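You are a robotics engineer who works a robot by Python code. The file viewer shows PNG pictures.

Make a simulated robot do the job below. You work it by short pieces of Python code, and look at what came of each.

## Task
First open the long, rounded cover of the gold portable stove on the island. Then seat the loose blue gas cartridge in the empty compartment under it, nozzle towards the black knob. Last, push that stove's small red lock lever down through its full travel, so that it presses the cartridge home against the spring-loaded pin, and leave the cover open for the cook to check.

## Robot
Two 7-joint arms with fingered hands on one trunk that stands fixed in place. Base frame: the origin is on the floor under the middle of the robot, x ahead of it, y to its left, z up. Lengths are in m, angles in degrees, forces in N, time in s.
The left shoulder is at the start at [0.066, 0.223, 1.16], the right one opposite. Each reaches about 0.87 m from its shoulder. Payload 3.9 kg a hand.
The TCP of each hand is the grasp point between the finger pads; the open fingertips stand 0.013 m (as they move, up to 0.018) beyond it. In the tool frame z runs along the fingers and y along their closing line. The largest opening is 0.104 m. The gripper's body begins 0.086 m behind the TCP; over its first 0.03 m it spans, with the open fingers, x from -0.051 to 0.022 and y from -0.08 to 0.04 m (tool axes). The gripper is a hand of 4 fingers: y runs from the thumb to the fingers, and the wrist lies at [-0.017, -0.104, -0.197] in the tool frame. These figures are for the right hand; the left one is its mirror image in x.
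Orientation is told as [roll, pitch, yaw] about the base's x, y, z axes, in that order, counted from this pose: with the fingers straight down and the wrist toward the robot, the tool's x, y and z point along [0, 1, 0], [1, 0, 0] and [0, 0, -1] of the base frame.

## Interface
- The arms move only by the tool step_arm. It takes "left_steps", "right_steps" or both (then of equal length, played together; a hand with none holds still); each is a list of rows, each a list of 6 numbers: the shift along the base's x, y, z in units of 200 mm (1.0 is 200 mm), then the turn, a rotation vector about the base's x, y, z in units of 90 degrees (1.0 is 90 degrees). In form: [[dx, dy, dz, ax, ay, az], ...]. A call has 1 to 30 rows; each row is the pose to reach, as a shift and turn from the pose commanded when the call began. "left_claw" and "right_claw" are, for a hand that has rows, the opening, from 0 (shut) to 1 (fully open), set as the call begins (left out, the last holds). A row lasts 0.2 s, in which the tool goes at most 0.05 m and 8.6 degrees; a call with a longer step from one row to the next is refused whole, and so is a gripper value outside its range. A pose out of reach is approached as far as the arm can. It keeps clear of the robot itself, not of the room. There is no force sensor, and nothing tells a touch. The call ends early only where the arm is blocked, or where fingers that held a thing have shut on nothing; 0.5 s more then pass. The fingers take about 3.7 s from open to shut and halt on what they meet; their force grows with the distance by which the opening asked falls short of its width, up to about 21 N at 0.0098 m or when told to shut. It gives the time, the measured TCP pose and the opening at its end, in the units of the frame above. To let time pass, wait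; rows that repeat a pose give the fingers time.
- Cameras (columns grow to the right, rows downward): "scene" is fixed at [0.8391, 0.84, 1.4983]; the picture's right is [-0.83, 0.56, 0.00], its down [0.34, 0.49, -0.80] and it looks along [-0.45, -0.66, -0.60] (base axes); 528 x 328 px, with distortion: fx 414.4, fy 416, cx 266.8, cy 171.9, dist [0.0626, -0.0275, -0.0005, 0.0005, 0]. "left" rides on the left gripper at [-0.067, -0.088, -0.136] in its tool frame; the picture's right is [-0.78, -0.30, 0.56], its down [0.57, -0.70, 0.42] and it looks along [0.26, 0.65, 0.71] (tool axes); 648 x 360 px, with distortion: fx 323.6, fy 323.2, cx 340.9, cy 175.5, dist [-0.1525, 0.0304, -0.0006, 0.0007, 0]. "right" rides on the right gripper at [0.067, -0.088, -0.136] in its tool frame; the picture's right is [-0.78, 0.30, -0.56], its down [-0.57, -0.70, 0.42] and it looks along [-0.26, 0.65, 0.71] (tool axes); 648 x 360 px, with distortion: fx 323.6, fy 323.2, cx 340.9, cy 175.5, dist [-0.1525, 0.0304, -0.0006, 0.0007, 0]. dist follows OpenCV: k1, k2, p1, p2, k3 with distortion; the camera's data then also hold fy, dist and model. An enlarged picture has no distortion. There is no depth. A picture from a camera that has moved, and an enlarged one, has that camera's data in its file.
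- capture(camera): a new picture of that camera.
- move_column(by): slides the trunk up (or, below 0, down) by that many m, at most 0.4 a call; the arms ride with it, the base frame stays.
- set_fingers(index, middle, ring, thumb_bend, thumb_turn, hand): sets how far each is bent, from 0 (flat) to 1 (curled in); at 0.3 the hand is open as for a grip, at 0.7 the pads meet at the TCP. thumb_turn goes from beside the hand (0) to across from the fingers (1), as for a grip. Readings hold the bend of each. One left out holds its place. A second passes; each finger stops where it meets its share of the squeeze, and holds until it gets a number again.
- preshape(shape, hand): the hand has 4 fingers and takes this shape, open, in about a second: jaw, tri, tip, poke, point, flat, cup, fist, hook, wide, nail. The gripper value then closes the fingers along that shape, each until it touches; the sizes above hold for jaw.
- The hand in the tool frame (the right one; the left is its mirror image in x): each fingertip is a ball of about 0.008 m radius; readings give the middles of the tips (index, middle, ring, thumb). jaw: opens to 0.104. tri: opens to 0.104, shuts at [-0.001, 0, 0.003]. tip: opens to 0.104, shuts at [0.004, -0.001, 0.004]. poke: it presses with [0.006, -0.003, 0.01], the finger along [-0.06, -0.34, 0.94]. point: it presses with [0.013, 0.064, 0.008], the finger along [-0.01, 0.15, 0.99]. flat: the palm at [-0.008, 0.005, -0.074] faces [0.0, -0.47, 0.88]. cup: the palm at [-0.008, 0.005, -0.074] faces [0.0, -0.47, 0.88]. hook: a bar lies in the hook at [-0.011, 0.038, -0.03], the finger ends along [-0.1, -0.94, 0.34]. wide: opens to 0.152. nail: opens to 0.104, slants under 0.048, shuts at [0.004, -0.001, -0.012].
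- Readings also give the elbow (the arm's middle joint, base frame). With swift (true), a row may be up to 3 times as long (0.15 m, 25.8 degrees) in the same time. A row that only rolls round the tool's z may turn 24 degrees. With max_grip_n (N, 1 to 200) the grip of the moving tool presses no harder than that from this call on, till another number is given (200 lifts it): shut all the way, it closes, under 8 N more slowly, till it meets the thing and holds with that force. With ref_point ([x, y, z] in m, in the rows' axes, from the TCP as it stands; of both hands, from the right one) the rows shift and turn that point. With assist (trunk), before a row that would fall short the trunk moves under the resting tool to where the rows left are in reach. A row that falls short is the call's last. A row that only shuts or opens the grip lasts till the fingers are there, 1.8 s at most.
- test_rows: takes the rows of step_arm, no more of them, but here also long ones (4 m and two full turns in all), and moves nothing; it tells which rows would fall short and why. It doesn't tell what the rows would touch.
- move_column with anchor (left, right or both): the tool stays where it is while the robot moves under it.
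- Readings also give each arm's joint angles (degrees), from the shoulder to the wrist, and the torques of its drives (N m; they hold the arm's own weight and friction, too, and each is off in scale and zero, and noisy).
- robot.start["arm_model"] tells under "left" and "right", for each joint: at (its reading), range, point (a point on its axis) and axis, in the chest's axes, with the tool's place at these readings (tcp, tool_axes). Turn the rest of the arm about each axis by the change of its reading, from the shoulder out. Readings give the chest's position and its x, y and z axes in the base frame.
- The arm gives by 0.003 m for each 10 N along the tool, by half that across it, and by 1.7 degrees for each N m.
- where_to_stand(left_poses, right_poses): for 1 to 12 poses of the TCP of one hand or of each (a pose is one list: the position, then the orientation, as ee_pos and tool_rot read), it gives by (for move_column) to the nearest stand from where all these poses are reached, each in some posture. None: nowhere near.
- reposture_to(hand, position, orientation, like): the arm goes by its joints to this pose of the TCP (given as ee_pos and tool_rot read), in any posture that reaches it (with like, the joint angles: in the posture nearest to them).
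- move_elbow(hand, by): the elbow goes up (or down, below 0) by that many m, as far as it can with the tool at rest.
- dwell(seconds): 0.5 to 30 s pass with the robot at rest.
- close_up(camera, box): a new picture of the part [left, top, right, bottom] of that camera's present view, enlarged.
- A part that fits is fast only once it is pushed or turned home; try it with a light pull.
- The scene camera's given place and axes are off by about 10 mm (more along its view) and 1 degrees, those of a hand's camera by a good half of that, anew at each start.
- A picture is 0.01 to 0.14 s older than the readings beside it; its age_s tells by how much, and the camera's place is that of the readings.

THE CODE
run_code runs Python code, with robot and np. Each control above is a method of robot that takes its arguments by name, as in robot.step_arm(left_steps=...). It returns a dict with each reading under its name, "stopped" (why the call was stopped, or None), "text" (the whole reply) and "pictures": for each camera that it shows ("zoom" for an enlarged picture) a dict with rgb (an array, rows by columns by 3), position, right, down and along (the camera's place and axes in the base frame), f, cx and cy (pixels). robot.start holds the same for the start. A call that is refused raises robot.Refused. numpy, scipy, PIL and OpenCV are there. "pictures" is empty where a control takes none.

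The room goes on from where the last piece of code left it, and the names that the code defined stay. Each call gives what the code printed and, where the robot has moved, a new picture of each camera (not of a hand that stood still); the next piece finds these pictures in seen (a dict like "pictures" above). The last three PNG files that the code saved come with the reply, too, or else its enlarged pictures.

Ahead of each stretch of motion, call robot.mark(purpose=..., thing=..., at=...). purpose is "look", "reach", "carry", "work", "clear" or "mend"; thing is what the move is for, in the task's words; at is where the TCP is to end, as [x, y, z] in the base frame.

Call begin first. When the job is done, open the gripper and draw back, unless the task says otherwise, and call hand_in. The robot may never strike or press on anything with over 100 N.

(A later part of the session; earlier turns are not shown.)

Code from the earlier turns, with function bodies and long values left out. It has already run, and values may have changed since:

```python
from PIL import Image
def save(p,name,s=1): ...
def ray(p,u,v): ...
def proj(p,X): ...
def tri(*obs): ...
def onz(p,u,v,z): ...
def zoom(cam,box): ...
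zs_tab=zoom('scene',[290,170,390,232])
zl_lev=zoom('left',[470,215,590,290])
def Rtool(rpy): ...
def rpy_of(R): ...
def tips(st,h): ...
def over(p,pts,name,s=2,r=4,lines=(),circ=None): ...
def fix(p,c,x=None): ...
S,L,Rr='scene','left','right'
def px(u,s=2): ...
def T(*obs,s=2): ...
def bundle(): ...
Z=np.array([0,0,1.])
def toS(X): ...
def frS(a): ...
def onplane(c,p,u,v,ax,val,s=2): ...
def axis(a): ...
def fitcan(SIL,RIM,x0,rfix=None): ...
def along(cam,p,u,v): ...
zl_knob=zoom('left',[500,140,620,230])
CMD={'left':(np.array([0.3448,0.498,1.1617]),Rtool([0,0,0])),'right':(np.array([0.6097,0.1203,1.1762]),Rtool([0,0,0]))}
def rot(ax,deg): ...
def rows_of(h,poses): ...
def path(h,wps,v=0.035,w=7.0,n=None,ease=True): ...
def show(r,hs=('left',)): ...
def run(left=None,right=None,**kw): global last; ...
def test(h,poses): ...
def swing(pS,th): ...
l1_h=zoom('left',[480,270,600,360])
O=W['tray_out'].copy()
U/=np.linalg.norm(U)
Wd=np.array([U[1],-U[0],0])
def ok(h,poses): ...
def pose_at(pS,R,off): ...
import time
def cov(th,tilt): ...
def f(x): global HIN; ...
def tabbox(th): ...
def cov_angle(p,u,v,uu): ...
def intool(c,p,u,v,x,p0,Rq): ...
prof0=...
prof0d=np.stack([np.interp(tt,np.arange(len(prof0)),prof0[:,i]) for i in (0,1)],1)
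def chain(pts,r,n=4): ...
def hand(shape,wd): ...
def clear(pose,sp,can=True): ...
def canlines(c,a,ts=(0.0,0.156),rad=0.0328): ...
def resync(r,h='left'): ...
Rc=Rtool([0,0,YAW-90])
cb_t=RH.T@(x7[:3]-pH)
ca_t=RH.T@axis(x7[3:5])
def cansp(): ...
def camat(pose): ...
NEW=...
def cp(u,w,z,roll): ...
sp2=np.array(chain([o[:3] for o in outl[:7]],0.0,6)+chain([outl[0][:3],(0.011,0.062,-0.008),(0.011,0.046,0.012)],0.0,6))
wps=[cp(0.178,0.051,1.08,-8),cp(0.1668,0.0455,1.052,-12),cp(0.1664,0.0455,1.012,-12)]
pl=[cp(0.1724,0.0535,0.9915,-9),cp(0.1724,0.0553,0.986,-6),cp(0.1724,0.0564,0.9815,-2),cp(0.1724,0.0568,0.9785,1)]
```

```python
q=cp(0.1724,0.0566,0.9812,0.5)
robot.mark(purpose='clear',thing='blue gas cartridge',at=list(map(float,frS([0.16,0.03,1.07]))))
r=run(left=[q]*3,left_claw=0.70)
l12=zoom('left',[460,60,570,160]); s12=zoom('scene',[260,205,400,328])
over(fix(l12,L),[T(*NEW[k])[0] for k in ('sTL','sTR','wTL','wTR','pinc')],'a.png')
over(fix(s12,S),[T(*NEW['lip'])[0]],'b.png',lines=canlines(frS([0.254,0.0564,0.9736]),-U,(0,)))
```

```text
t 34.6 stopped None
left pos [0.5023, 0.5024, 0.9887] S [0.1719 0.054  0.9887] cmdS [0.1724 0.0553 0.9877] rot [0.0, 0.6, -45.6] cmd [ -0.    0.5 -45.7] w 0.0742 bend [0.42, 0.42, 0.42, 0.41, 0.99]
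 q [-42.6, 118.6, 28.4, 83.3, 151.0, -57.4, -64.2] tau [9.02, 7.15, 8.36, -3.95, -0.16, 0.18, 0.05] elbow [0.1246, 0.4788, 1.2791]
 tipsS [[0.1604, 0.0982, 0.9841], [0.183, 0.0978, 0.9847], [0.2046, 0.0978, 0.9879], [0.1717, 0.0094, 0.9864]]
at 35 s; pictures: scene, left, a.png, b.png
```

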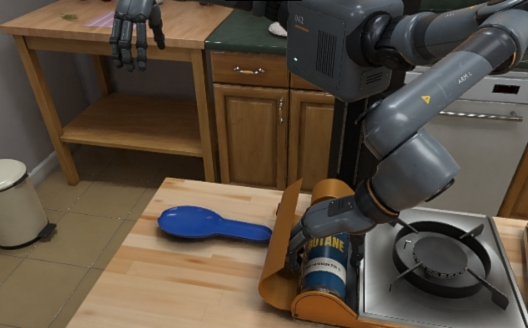

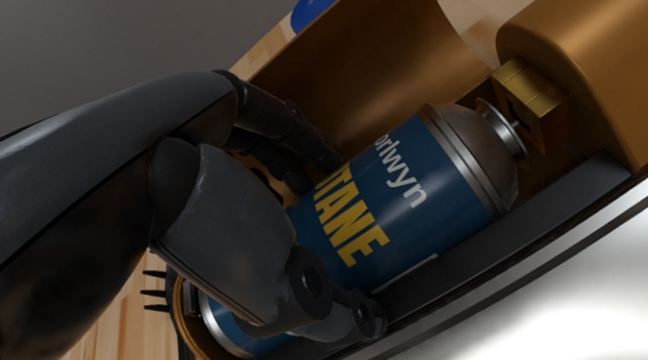

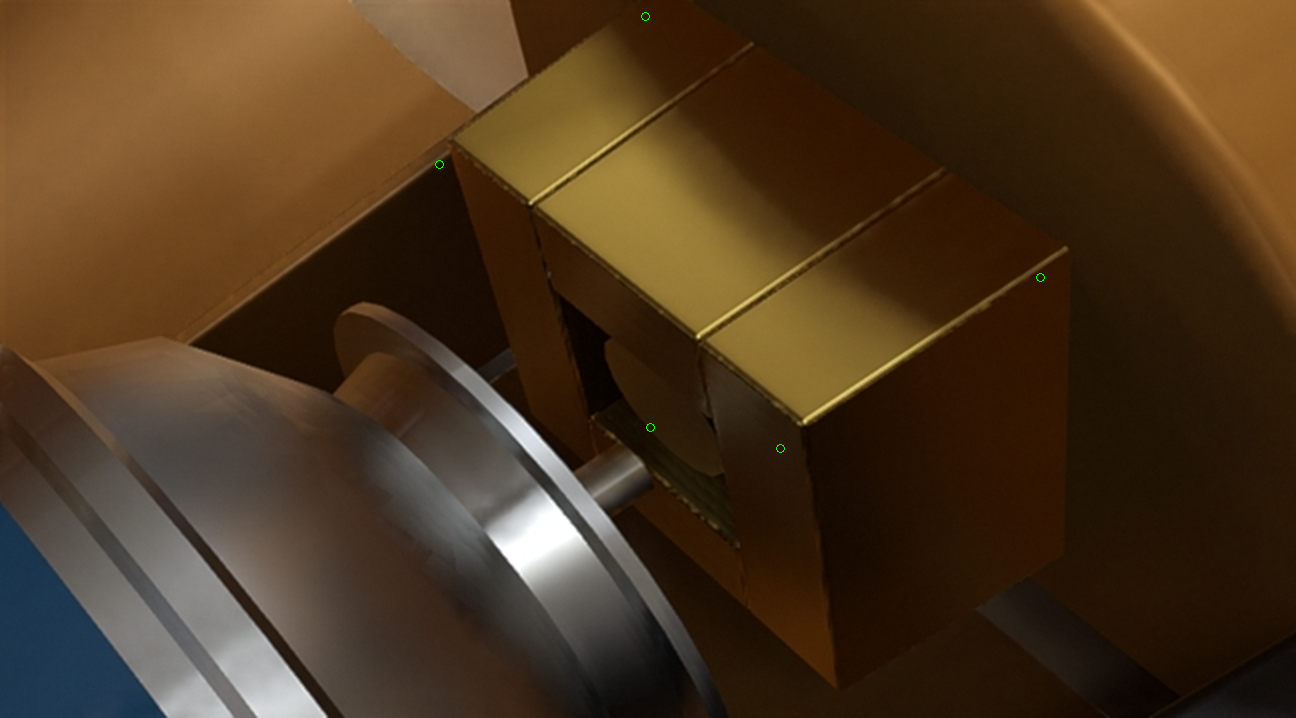

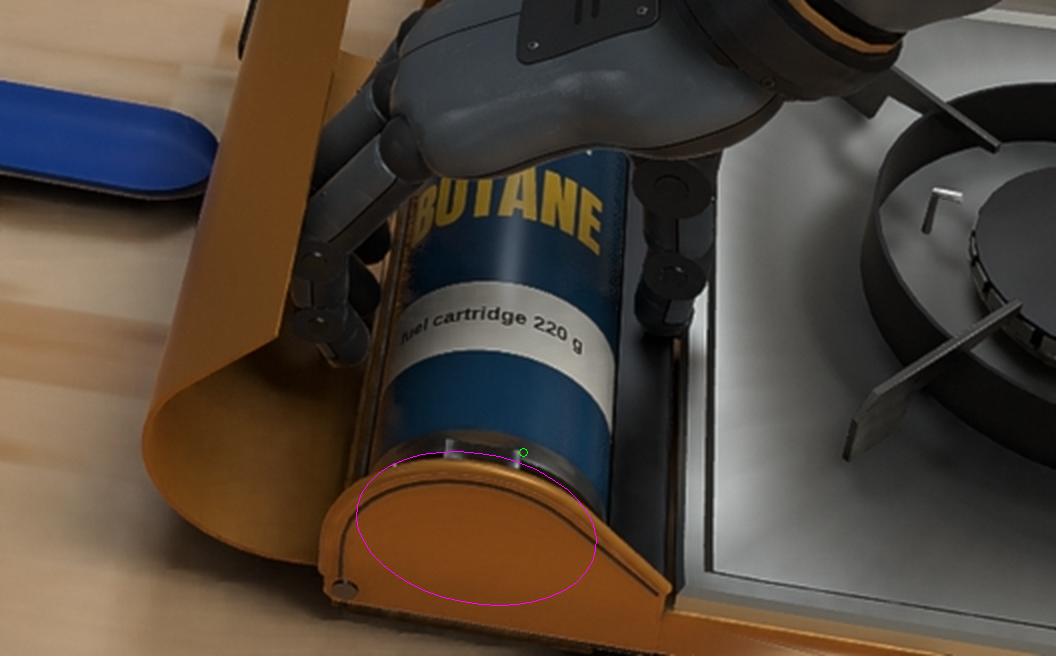

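```python
print('can sides',onplane(S,s12,386,370,2,0.9736),onplane(S,s12,614,400,2,0.9736),onplane(S,s12,410,230,2,0.9736),onplane(S,s12,620,250,2,0.9736))
for nm,(u,v,w) in dict(root1=(590,340,-0.0022),tip1=(922,380,-0.0022),end1=(952,400,-0.0022),root2=(560,482,-0.0175),tip2=(902,542,-0.0175),end2=(932,545,-0.0175)).items(): print(nm,onplane(L,zl_lev,u,v,1,w))
print('root on face',onplane(L,zl_lev,568,410,0,-0.004), 'knob',T((L,zl_knob,675,362),(L,l1_h,590,700)),toS(T((L,zl_knob,675,362),(L,l1_h,590,700))[0]))
print('lever sides', [onplane(S,zs_tab,u,v,2,z) for u,v in ((764,298),(851,306)) for z in (0.97,0.98)])
def box_d(C,lo,hi):
    d=np.maximum(np.array(lo)-C,C-np.array(hi)); return np.linalg.norm(np.maximum(d,0),axis=1)+np.minimum(d.max(1),0)
def clear2(pose,sp):
    C=toS(pose[0]+sp[:,:3]@pose[1].T);R_=sp[:,3];o={}
    o['tray']=np.min(box_d(C,[-0.004,-0.26,0.93],[0.268,0.004,0.977])-R_)
    o['sup']=np.min(box_d(C,[0.05,-0.22,0.93],[0.215,-0.04,1.0])-R_)
    o['table']=np.min(box_d(C,[-0.043,-1,0.5],[1,0.425,0.935])-R_)
    o['knob']=np.min(np.hypot(np.maximum(np.hypot(C[:,1]-0.0564,C[:,2]-0.975)-0.021,0),np.maximum(0,np.maximum(-0.038-C[:,0],C[:,0])))-R_)
    d2=np.min(np.linalg.norm(C[:,None,1:]-prof0d[None],axis=2),1); ins=(C[:,1]>0.004)&(C[:,1]<0.096)&(C[:,2]<np.interp(C[:,1],prof0[:,0],prof0[:,1])); d2[ins]=0
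    o['hous']=np.min(np.hypot(d2,np.maximum(0,np.maximum(-0.004-C[:,0],C[:,0]-0.051)))-R_)
    o['can']=np.min(np.hypot(np.hypot(C[:,1]-0.055,C[:,2]-0.9736),np.maximum(0,np.maximum(0.09-C[:,0],C[:,0]-0.255)))-0.0328-R_)
    return {k:round(float(v)*1000) for k,v in o.items()}
sp3=sp2+np.array([0,0.002,0,0]); sp3[sp3[:,2]>-0.02,1]+=0.004
spj=hand('jaw',0.072)
out=[cp(0.1724,0.056,0.9865,-4),cp(0.172,0.0535,0.994,-9),cp(0.171,0.049,1.004,-13),cp(0.167,0.042,1.02,-15),cp(0.157,0.034,1.04,-16)]
for q in out: print(clear(q,sp3,False),clear2(q,spj))
pk_t=np.array([-0.006,-0.003,0.010]); fd=np.array([0.06,-0.34,0.94])
spk=np.array(chain([(-0.012,0.03,-0.08),(-0.010,0.03,-0.035),(-0.008,0.008,-0.016)],0.011)+[np.r_[pk_t-0.008*fd,0.008]]+chain([(0,-0.03,-0.085),(0,-0.04,-0.048),(0,-0.02,-0.03)],0.016)+list(hand('tip',0.05)[18:]))
for yaw,ro,ti in [(-45,-20,15),(-60,-20,15),(-60,-20,10),(-75,-20,10),(-90,-20,5)]:
    Rp=Rtool([0,0,yaw]); Rp=rot(Wd,-ti)@rot(Rp[:,0],ro)@Rp if (rot(Wd,-ti)@-Z)@U>0 else rot(Wd,ti)@rot(Rp[:,0],ro)@Rp
    qs=[pose_at([-0.027,-0.0098,z],Rp,pk_t) for z in (1.04,0.98,0.945)]
    print(yaw,ro,ti,'finger',toS(O+Rp@fd),clear2(qs[-1],spk),ok('left',out+qs))
```

```text
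can sides [0.2029 0.0875 0.9736] [0.2011 0.021  0.9736] [0.1456 0.087  0.9736] [0.1414 0.0218 0.9736]
root1 [-0.0046 -0.0022  0.9671]
tip1 [-0.0332 -0.0022  0.9831]
end1 [-0.0354 -0.0022  0.9775]
root2 [-0.0044 -0.0175  0.9673]
tip2 [-0.0336 -0.0175  0.9835]
end2 [-0.0359 -0.0175  0.9859]
root on face [-0.004  -0.0101  0.9678] knob (array([0.3622, 0.3587, 0.9905]), [0.0002, 0.0002]) [-0.0288  0.0573  0.9905]
lever sides [array([-0.0098, -0.0022,  0.97  ]), array([ 0.0027, -0.001 ,  0.98  ]), array([-0.0106, -0.018 ,  0.97  ]), array([ 0.0019, -0.0165,  0.98  ])]
{'cover': 2} {'tray': 2, 'sup': 35, 'table': 42, 'knob': 153, 'hous': 100, 'can': 3}
{'cover': 2} {'tray': 4, 'sup': 31, 'table': 45, 'knob': 154, 'hous': 100, 'can': 7}
{'cover': 3} {'tray': 10, 'sup': 28, 'table': 52, 'knob': 154, 'hous': 100, 'can': 12}
{'cover': 10} {'tray': 25, 'sup': 29, 'table': 67, 'knob': 152, 'hous': 98, 'can': 23}
{'cover': 25} {'tray': 44, 'sup': 32, 'table': 86, 'knob': 148, 'hous': 94, 'can': 39}
-45 -20 15 finger [ 0.3167  0.0018 -0.95  ] {'tray': 8, 'sup': 46, 'table': 10, 'knob': 18, 'hous': 11, 'can': 69} True
-60 -20 15 finger [ 0.3143  0.0172 -0.9507] {'tray': 2, 'sup': 45, 'table': 10, 'knob': 14, 'hous': 7, 'can': 68} True
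-60 -20 10 finger [ 0.2302  0.0172 -0.9744] {'tray': -1, 'sup': 39, 'table': 10, 'knob': 14, 'hous': 5, 'can': 63} True
-75 -20 10 finger [ 0.2239  0.0315 -0.9755] {'tray': -7, 'sup': 36, 'table': 10, 'knob': 12, 'hous': 0, 'can': 63} True
-90 -20 5 finger [ 0.1281  0.0437 -0.9922] {'tray': -14, 'sup': 22, 'table': 10, 'knob': 8, 'hous': -4, 'can': 57} True
at 35 s; pictures: scene
```

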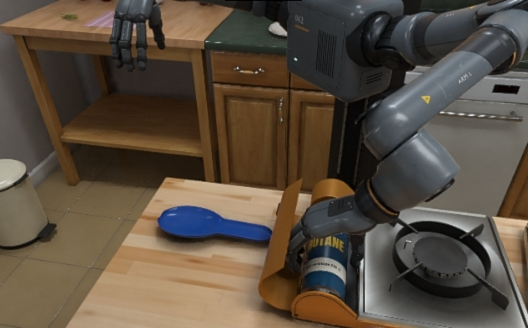

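```python
sg=-1 if (rot(Wd,-10)@-Z)@U>0 else 1
Rp=rot(Wd,sg*17)@rot(U,-20)@Rc
out=[cp(0.1724,0.0553,0.986,-4),cp(0.172,0.0518,0.9925,-9),cp(0.171,0.046,1.002,-13),cp(0.167,0.039,1.018,-15)]
keep=CMD['left'];CMD['left']=out[-1]
hov=pose_at([-0.027,-0.0098,1.035],Rp,pk_t)
rest=path('left',[cp(0.145,0.03,1.042,-17),(frS([0.06,0.008,1.06]),rot(Wd,sg*8)@rot(U,-19)@Rc),hov],v=0.035)
CMD['left']=keep
pl=out+rest
for q in pl: print(toS(q[0]),clear(q,sp3,False),clear2(q,spj))
if ok('left',pl+[pose_at([-0.027,-0.0098,z],Rp,pk_t) for z in (0.98,0.945)]):
    robot.mark(purpose='reach',thing='red lock lever',at=list(map(float,pose_at([-0.027,-0.0098,0.985],Rp,pk_t)[0])))
    r=run(left=pl)
    if not r['stopped'] and np.linalg.norm(np.array(r['left_ee_pos'])-CMD['left'][0])<0.006:
        r=robot.preshape(shape='poke',hand='left'); show(r); print(r['left_fingertips'])
```

```text
[0.1724 0.0535 0.9923] {'cover': 3} {'tray': 1, 'sup': 34, 'table': 41, 'knob': 153, 'hous': 100, 'can': 4}
[0.172  0.0494 0.9986] {'cover': 4} {'tray': 2, 'sup': 29, 'table': 44, 'knob': 153, 'hous': 100, 'can': 5}
[0.171  0.0432 1.008 ] {'cover': 6} {'tray': 8, 'sup': 25, 'table': 50, 'knob': 153, 'hous': 100, 'can': 9}
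[0.167  0.036  1.0239] {'cover': 13} {'tray': 23, 'sup': 25, 'table': 65, 'knob': 152, 'hous': 97, 'can': 19}
[0.1586 0.0321 1.0361] {'cover': 20} {'tray': 34, 'sup': 27, 'table': 76, 'knob': 147, 'hous': 92, 'can': 30}
[0.1342 0.0234 1.051 ] {'cover': 35} {'tray': 48, 'sup': 31, 'table': 90, 'knob': 129, 'hous': 76, 'can': 44}
[0.1049 0.0168 1.0567] {'cover': 44} {'tray': 53, 'sup': 33, 'table': 95, 'knob': 107, 'hous': 57, 'can': 50}
[0.0749 0.0111 1.0596] {'cover': 51} {'tray': 56, 'sup': 34, 'table': 98, 'knob': 86, 'hous': 46, 'can': 54}
[0.0449 0.0047 1.0596] {'cover': 57} {'tray': 55, 'sup': 33, 'table': 97, 'knob': 70, 'hous': 45, 'can': 61}
[ 0.0151 -0.0018  1.0562] {'cover': 69} {'tray': 52, 'sup': 40, 'table': 94, 'knob': 60, 'hous': 43, 'can': 72}
[-0.0142 -0.0082  1.0497] {'cover': 89} {'tray': 46, 'sup': 58, 'table': 87, 'knob': 54, 'hous': 43, 'can': 84}
[-0.0243 -0.0104  1.0467] {'cover': 98} {'tray': 45, 'sup': 65, 'table': 85, 'knob': 52, 'hous': 43, 'can': 90}
t 37.4 stopped None
left pos [0.3188, 0.4089, 1.0489] S [-0.0242 -0.0089  1.0489] cmdS [-0.0243 -0.0104  1.0467] rot [18.1, -19.0, -51.2] cmd [ 18.  -19.1 -51.3] w 0.0749 bend [0.42, 0.42, 0.42, 0.41, 0.99]
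 q [-52.2, 44.4, 72.4, 142.3, 120.9, -68.5, -53.3] tau [-1.39, 7.11, 6.83, 0.49, -0.08, 0.59, 0.07] elbow [-0.1347, 0.4187, 1.0653]
 tipsS [[-0.0382, 0.0342, 1.0563], [-0.0167, 0.0334, 1.0634], [0.0031, 0.0321, 1.0725], [-0.0187, -0.052, 1.031]]
t 39.0 stopped None
left pos [0.3191, 0.4089, 1.0489] S [-0.024  -0.0087  1.0489] cmdS [-0.0243 -0.0104  1.0467] rot [18.0, -19.0, -51.2] cmd [ 18.  -19.1 -51.3] w 0.0 bend [0.75, 0.9, 0.92, 1.0, 0.84]
 q [-52.2, 44.6, 72.3, 142.1, 121.0, -68.6, -53.3] tau [-1.01, 5.78, 7.33, 0.76, -0.25, 0.58, 0.13] elbow [-0.1314, 0.4174, 1.0625]
 tipsS [[-0.0289, -0.0176, 1.0447], [-0.0249, -0.0258, 1.0882], [-0.0078, -0.0321, 1.0996], [-0.0515, -0.0158, 1.0743]]
[[-0.0059, -0.0092, -0.0006], [0.0106, -0.0032, -0.0414], [0.0303, -0.0071, -0.0491], [-0.0189, 0.0043, -0.0328]]
at 39 s; pictures: scene, left
```

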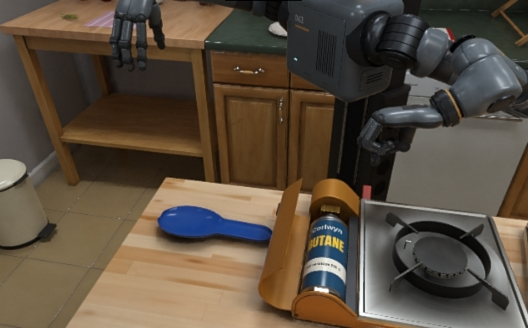

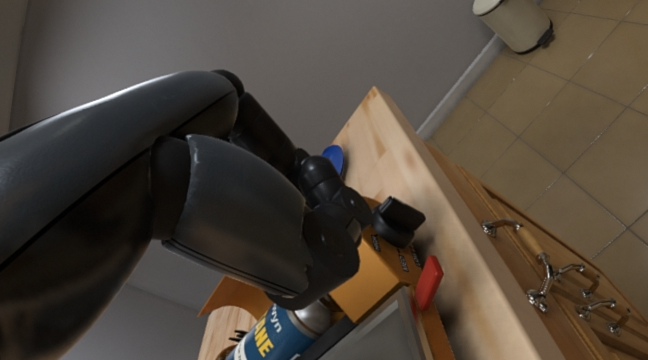

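```python
s13a=zoom('scene',[295,190,375,240]); s13=zoom('scene',[335,110,435,210]); l13=zoom('left',[290,140,470,330])
save(s13a,'a.png',2)
levl=[frS([[-0.0045,-0.0022,0.9672],[-0.0334,-0.0022,0.9833],[-0.0334,-0.0175,0.9833],[-0.0045,-0.0175,0.9672],[-0.0045,-0.0022,0.9672]])]
over(fix(s13,S),tips(r,'left'),'b.png',circ=0.008,lines=levl)
over(fix(l13,L),tips(r,'left'),'c.png',circ=0.008,lines=levl)
s13b=zoom('scene',[285,265,365,315]); l13b=zoom('left',[390,240,470,340])
```

```text
at 39 s; pictures: a.png, b.png, c.png
```

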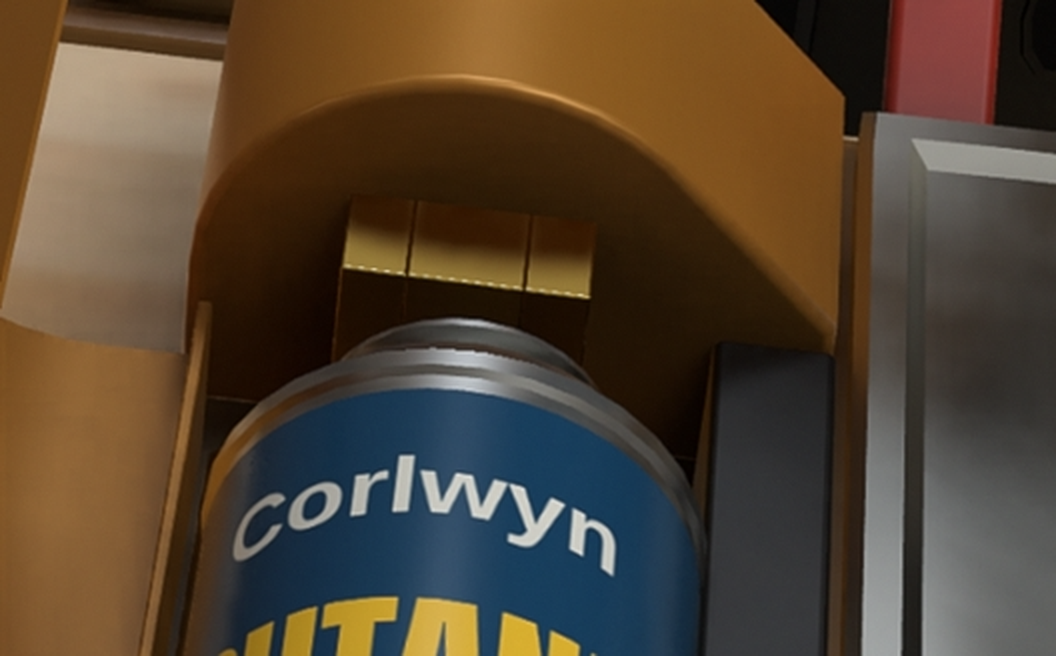

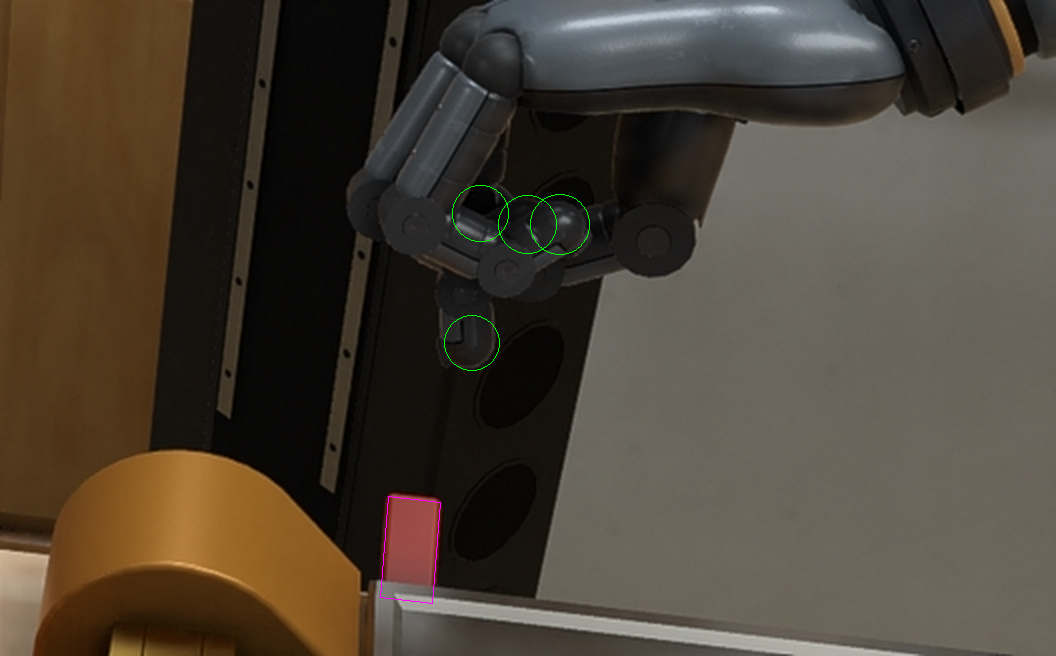

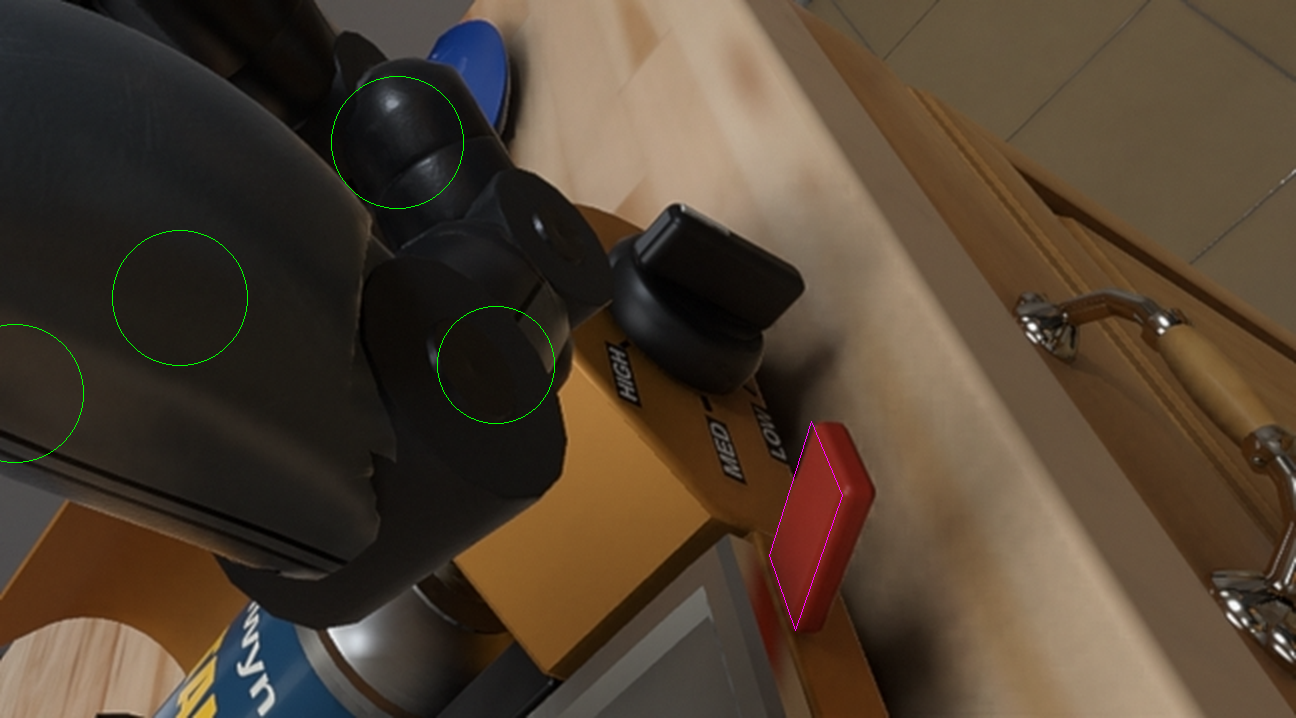

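```python
ball_t=Rp.T@(frS([-0.029,-0.0166,1.045])-CMD['left'][0])
def lev(al,d=0.031,n=0.0115,w=-0.0088):
    a=np.radians(al);return pose_at([-d*np.cos(a)+n*np.sin(a),w,0.961+d*np.sin(a)+n*np.cos(a)],Rp,ball_t)
pl=[pose_at(x,Rp,ball_t) for x in ([-0.027,-0.014,1.035],[-0.024,-0.0105,1.016],[-0.0222,-0.009,1.0],[-0.0215,-0.0088,0.9915])]
if ok('left',pl+[lev(a) for a in (29,15,0,-15,-35)]):
    r=run(left=pl)
    s14=zoom('scene',[335,150,405,205]); l14=zoom('left',[290,140,470,330])
    over(fix(s14,S),tips(r,'left')[:1],'a.png',circ=0.008,lines=levl)
    over(fix(l14,L),tips(r,'left')[:1],'b.png',circ=0.008,lines=levl)
```

```text
t 40.4 stopped None
left pos [0.3298, 0.409, 0.9943] S [-0.0163 -0.0012  0.9943] cmdS [-0.0168 -0.0026  0.9932] rot [18.0, -19.0, -51.2] cmd [ 18.  -19.1 -51.3] w 0.0 bend [0.78, 0.93, 0.95, 1.0, 0.83]
 q [-52.8, 43.0, 61.2, 141.6, 114.2, -63.5, -58.9] tau [-1.43, 5.83, 6.99, 2.11, -0.04, 0.68, 0.08] elbow [-0.1378, 0.409, 1.0585]
 tipsS [[-0.0216, -0.0206, 0.9929], [-0.0184, -0.0195, 1.037], [-0.0012, -0.0261, 1.0493], [-0.0439, -0.0142, 1.0201]]
at 40 s; pictures: scene, left, a.png, b.png
```

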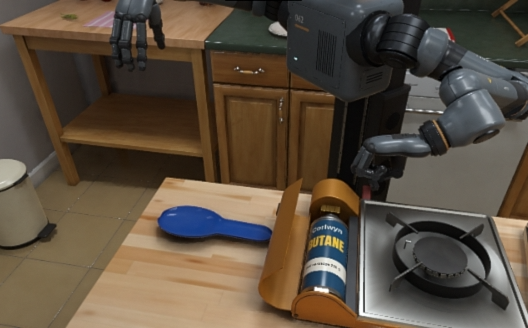

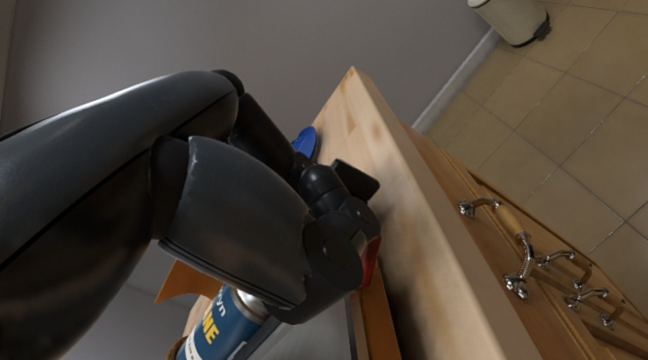

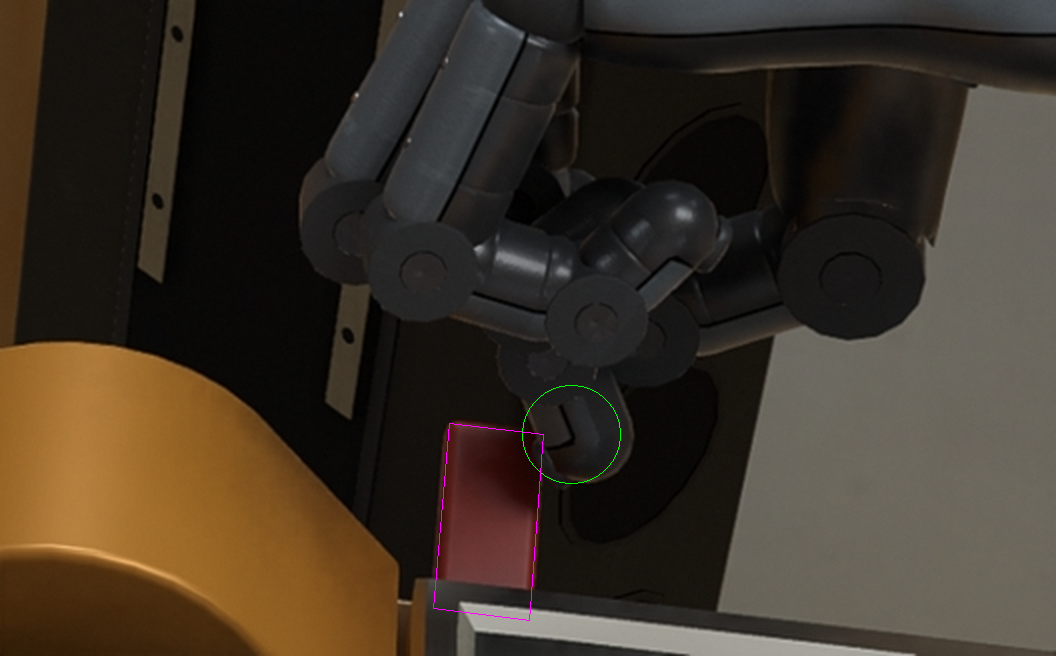

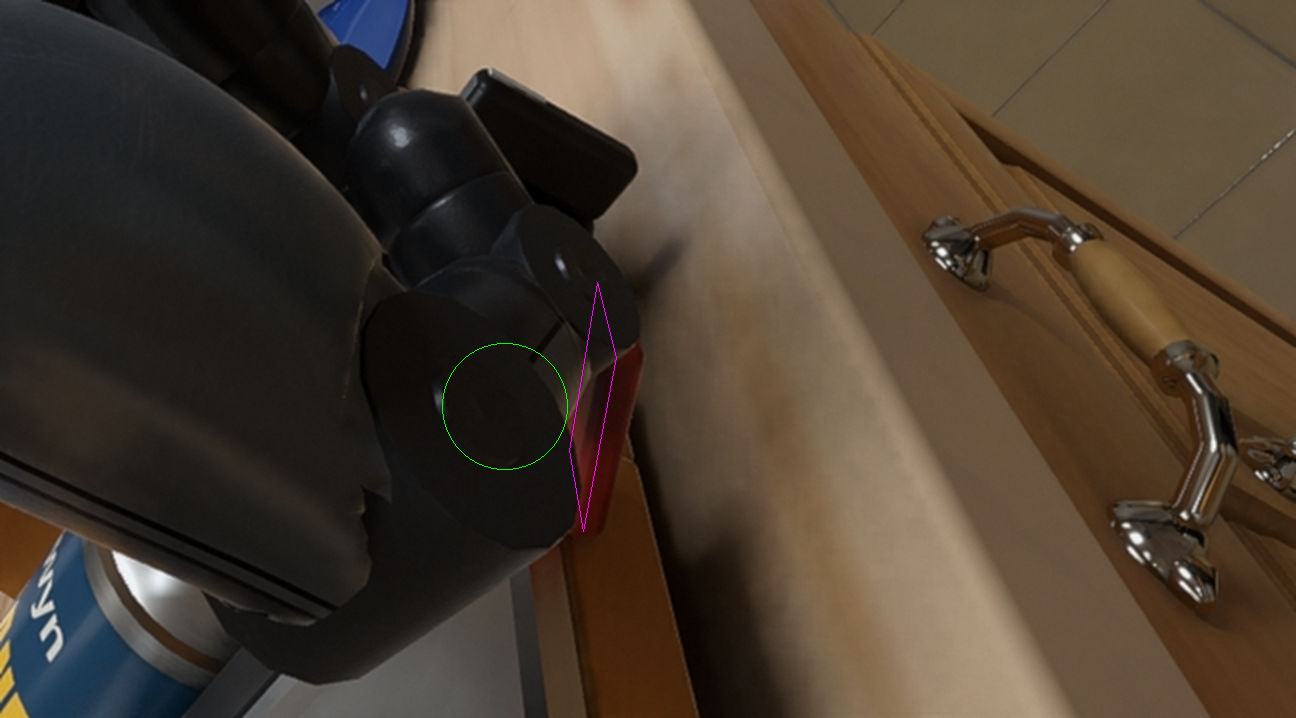

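```python
print(r['left_fingertips'])
dlt=np.array([0.0004,0.0012,0.0014])
def ballpose(S_,bt): return pose_at(np.array(S_)-dlt,Rp,bt)
q=ballpose([-0.0215,-0.006,0.9935],np.array([-0.0065,0,0.0025]))
print(toS(q[0]))
r=run(left=[q]*3,left_claw=1.0); print(r['left_fingertips'])
s14=zoom('scene',[335,150,405,205])
over(fix(s14,S),tips(r,'left')[:1],'a.png',circ=0.008,lines=levl)
```

```text
[[-0.0054, -0.0181, -0.0068], [0.0105, -0.0031, -0.0452], [0.0306, -0.007, -0.0537], [-0.0188, -0.0011, -0.0352]]
[-0.0164 -0.0081  0.9962]
t 41.1 stopped None
left pos [0.3253, 0.4118, 0.9978] S [-0.0176 -0.0064  0.9978] cmdS [-0.0164 -0.0081  0.9962] rot [18.0, -19.0, -51.2] cmd [ 18.  -19.1 -51.3] w 0.0 bend [0.77, 0.93, 0.95, 1.0, 0.82]
 q [-52.8, 42.5, 62.2, 141.2, 115.1, -64.5, -59.4] tau [-1.46, 6.38, 6.84, 1.51, -0.15, 0.65, 0.22] elbow [-0.1342, 0.4084, 1.0575]
 tipsS [[-0.0216, -0.0237, 0.995], [-0.0197, -0.0247, 1.0405], [-0.0024, -0.0313, 1.0528], [-0.0456, -0.0201, 1.0223]]
[[-0.0047, -0.0168, -0.0045], [0.0105, -0.0031, -0.0452], [0.0306, -0.007, -0.0537], [-0.0196, -0.0022, -0.0344]]
at 41 s; pictures: scene, left, a.png
```

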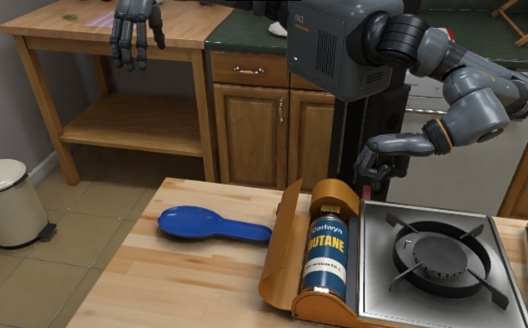

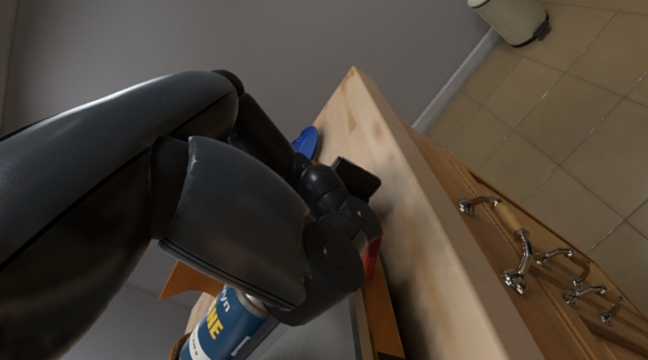

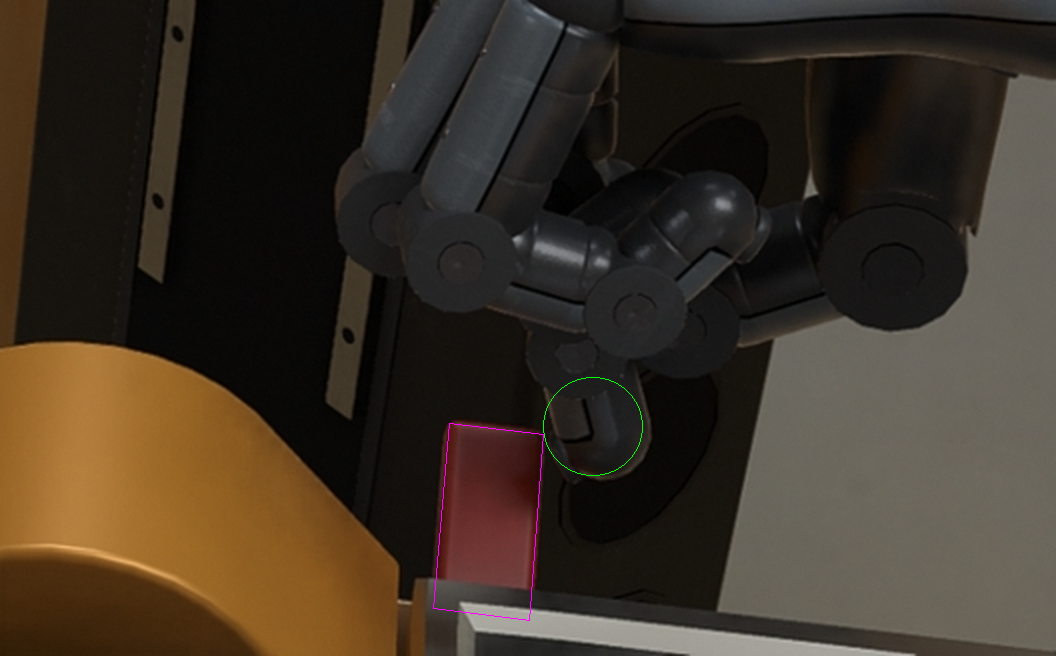

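```python
pH,RH=CMD['left']
ft={}
for nm,(u,v,uu) in dict(ringPIP=(461,262,0.011),ringDIP=(635,312,0.011),midPIP=(390,224,-0.008),thMCP=(893,268,-0.012),thIP=(686,324,-0.027),ball=(597,429,-0.0212)).items():
    ft[nm]=onplane(S,s14,u,v,0,uu);print(nm,ft[nm],RH.T@(frS(ft[nm])-pH))
ftt={k:RH.T@(frS(v)-pH) for k,v in ft.items()}
ex=np.array([1,0,0])
spk2=np.array(sum([chain([ftt[k]-0.004*ex,ftt[k]-(wd-0.004)*ex],rr,3) for k,wd,rr in (('ringPIP',0.019,0.009),('ringDIP',0.018,0.0085),('midPIP',0.02,0.009),('thMCP',0.026,0.012),('thIP',0.021,0.009))],[]))
ball_t=ftt['ball']
for ro,ti in ((-20,17),(-28,17),(-28,20)):
    Rp=rot(Wd,sg*ti)@rot(U,ro)@Rc
    print(ro,ti,[clear2(lev(a),spk2) for a in (-20,-40)],ok('left',[lev(a) for a in (40,29,0,-40)]))
```

```text
ringPIP [0.011  0.0041 1.0476] [ 0.0412  0.0255 -0.0345]
ringDIP [ 0.011  -0.0226  1.042 ] [ 0.0395 -0.0014 -0.0385]
midPIP [-0.008   0.0141  1.0399] [ 0.0208  0.0343 -0.0294]
thMCP [-0.012  -0.0623  1.0393] [ 0.0168 -0.0373 -0.0561]
thIP [-0.027  -0.0356  1.0137] [-0.0051 -0.0191 -0.028 ]
ball [-0.0212 -0.0244  0.995 ] [-0.005  -0.0152 -0.0058]
-20 17 [{'tray': 20, 'sup': 56, 'table': 33, 'knob': 8, 'hous': 7, 'can': 67}, {'tray': 9, 'sup': 54, 'table': 21, 'knob': 1, 'hous': -1, 'can': 61}] True
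-28 17 [{'tray': 19, 'sup': 53, 'table': 31, 'knob': 15, 'hous': 14, 'can': 71}, {'tray': 9, 'sup': 51, 'table': 20, 'knob': 8, 'hous': 5, 'can': 65}] True
-28 20 [{'tray': 21, 'sup': 56, 'table': 30, 'knob': 15, 'hous': 15, 'can': 74}, {'tray': 11, 'sup': 53, 'table': 19, 'knob': 8, 'hous': 6, 'can': 68}] True
at 41 s; pictures: scene
```

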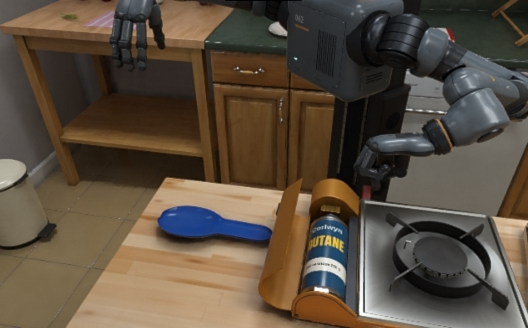

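```python
Rp=rot(Wd,sg*18)@rot(U,-28)@Rc; Rm_=rot(Wd,sg*17.5)@rot(U,-24)@Rc
WL=-0.0105
pl=[pose_at([-0.0213,-0.017,0.9955],Rm_,ball_t),pose_at([-0.0215,WL,0.993],Rp,ball_t)]+[lev(a,w=WL) for a in (31,24,16,8,2)]
print([toS(q[0]+q[1]@ball_t) for q in pl])
def look_lever():
    global sA,lA,sB
    sA=zoom('scene',[330,160,410,215]); lA=zoom('left',[310,170,450,340]); sB=zoom('scene',[295,190,375,240])
    over(fix(sA,S),tips(last,'left')[:1],'a.png',circ=0.008,lines=levl)
    over(fix(lA,L),tips(last,'left')[:1],'b.png',circ=0.008,lines=levl)
    save(sB,'c.png',2)
if ok('left',pl):
    robot.mark(purpose='work',thing='red lock lever',at=list(map(float,lev(-25,w=WL)[0])))
    r=run(left=pl); print(r['left_fingertips']); look_lever()
```

```text
[array([-0.0213, -0.017 ,  0.9955]), array([-0.0215, -0.0105,  0.993 ]), array([-0.0206, -0.0105,  0.9868]), array([-0.0236, -0.0105,  0.9841]), array([-0.0266, -0.0105,  0.9806]), array([-0.0291, -0.0105,  0.9767]), array([-0.0306, -0.0105,  0.9736])]
t 43.1 stopped None
left pos [0.3258, 0.3958, 0.9775] S [-0.0285  0.0053  0.9775] cmdS [-0.0265  0.0057  0.977 ] rot [20.2, -26.3, -54.3] cmd [ 20.2 -26.5 -54.5] w 0.0 bend [0.59, 0.93, 0.95, 1.0, 0.9]
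 q [-51.2, 36.4, 56.8, 140.6, 118.4, -63.3, -68.5] tau [-1.75, 5.19, 6.47, 2.95, 0.12, 0.65, 0.07] elbow [-0.1446, 0.385, 1.0328]
 tipsS [[-0.0365, 0.0208, 0.9754], [-0.0305, -0.0185, 1.0174], [-0.0132, -0.0259, 1.0291], [-0.052, -0.0188, 1.0024]]
[[-0.0083, 0.0139, 0.0068], [0.0105, -0.0031, -0.0452], [0.0306, -0.007, -0.0537], [-0.0146, -0.007, -0.0387]]
at 43 s; pictures: scene, left, a.png, b.png, c.png
```

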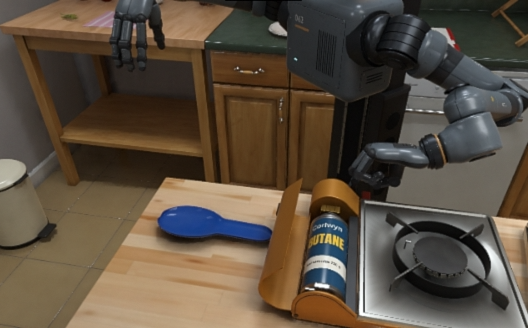

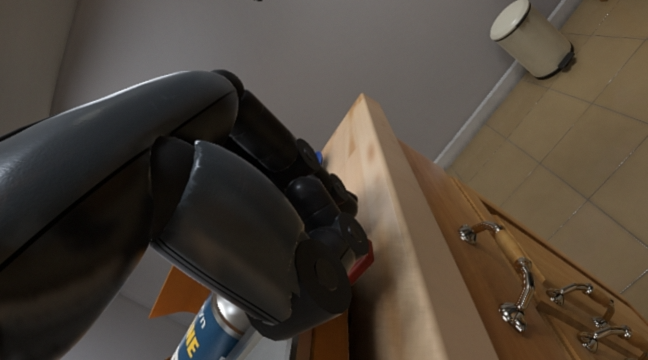

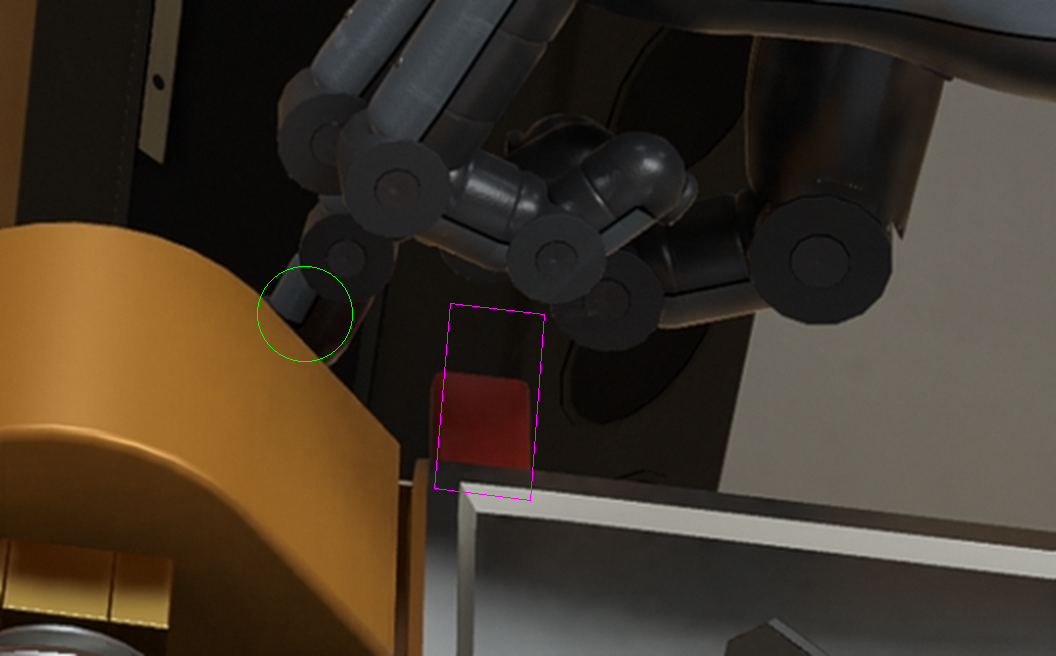

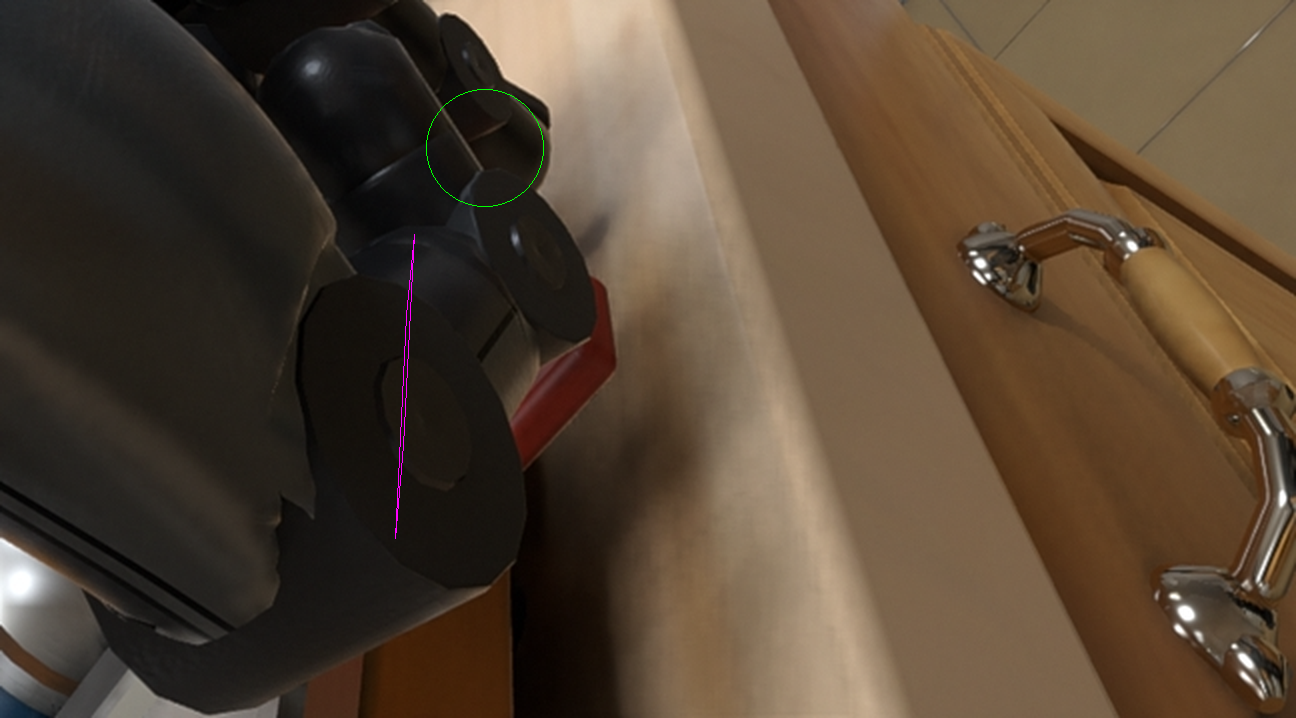

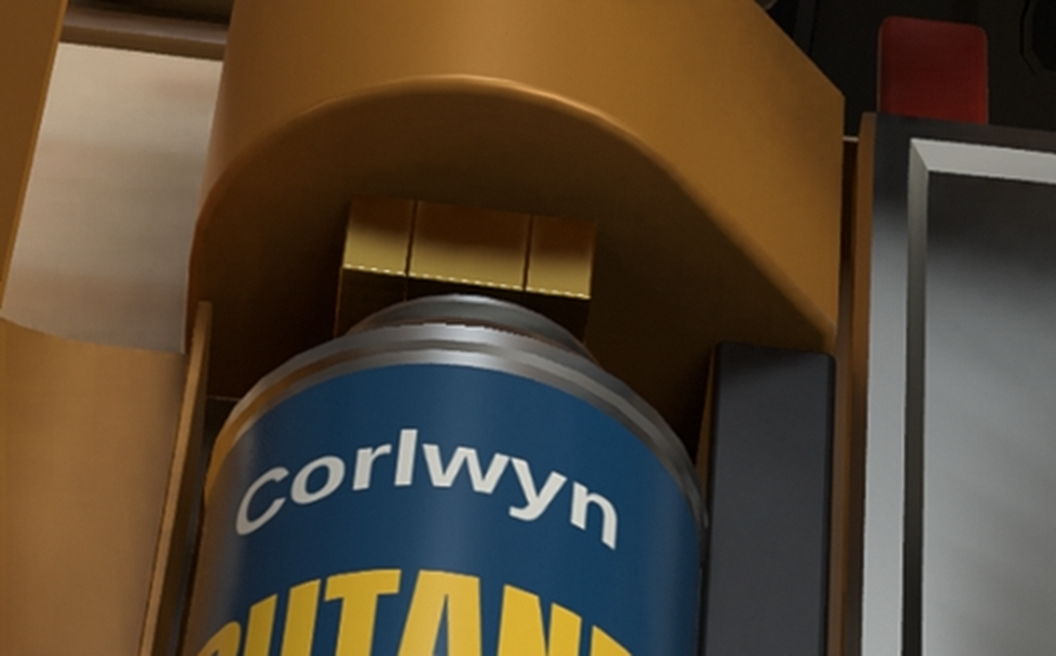

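```python
time.sleep(1)
s15=zoom('scene',[335,165,395,205]); l15=zoom('left',[250,120,400,300])
save(s15,'a.png',2)
im=(np.clip((l15['rgb']/255.)**0.55,0,1)*255).astype(np.uint8); Image.fromarray(im).resize((1296,720),Image.LANCZOS).save('b.png')
X,e=T((S,sA,526,381),(L,lA,600,335));print('lever tip corner',toS(X),e)
print('lower edge',onplane(L,lA,614,371,1,-0.0175),onplane(L,lA,524,469,1,-0.0175))
print('upper edge',onplane(L,lA,575,365,1,-0.0175),onplane(L,lA,513,430,1,-0.0175))
print('scene tip',[onplane(S,sA,485,376,0,u) for u in (-0.036,-0.038,-0.04,-0.042)])
print('before lower edge',onplane(L,l13,875,495,1,-0.0175),onplane(L,l13,822,625,1,-0.0175))
print('can advance',onplane(S,s13a,440,389,2,1.0064),onplane(S,sB,443,364,2,1.0064))
```

```text
lever tip corner [-0.0418 -0.0171  0.9634] [0.0007, 0.0007]
lower edge [-0.0395 -0.0175  0.9601] [-0.0221 -0.0175  0.9604]
upper edge [-0.0378 -0.0175  0.9642] [-0.0263 -0.0175  0.9647]
scene tip [array([-0.036 , -0.0101,  0.9672]), array([-0.038 , -0.0103,  0.9657]), array([-0.04  , -0.0105,  0.9641]), array([-0.042 , -0.0107,  0.9626])]
before lower edge [-0.0359 -0.0175  0.9788] [-0.0079 -0.0175  0.9642]
can advance [0.1053 0.0583 1.0064] [0.1004 0.0583 1.0064]
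at 43 s; pictures: a.png, b.png
```

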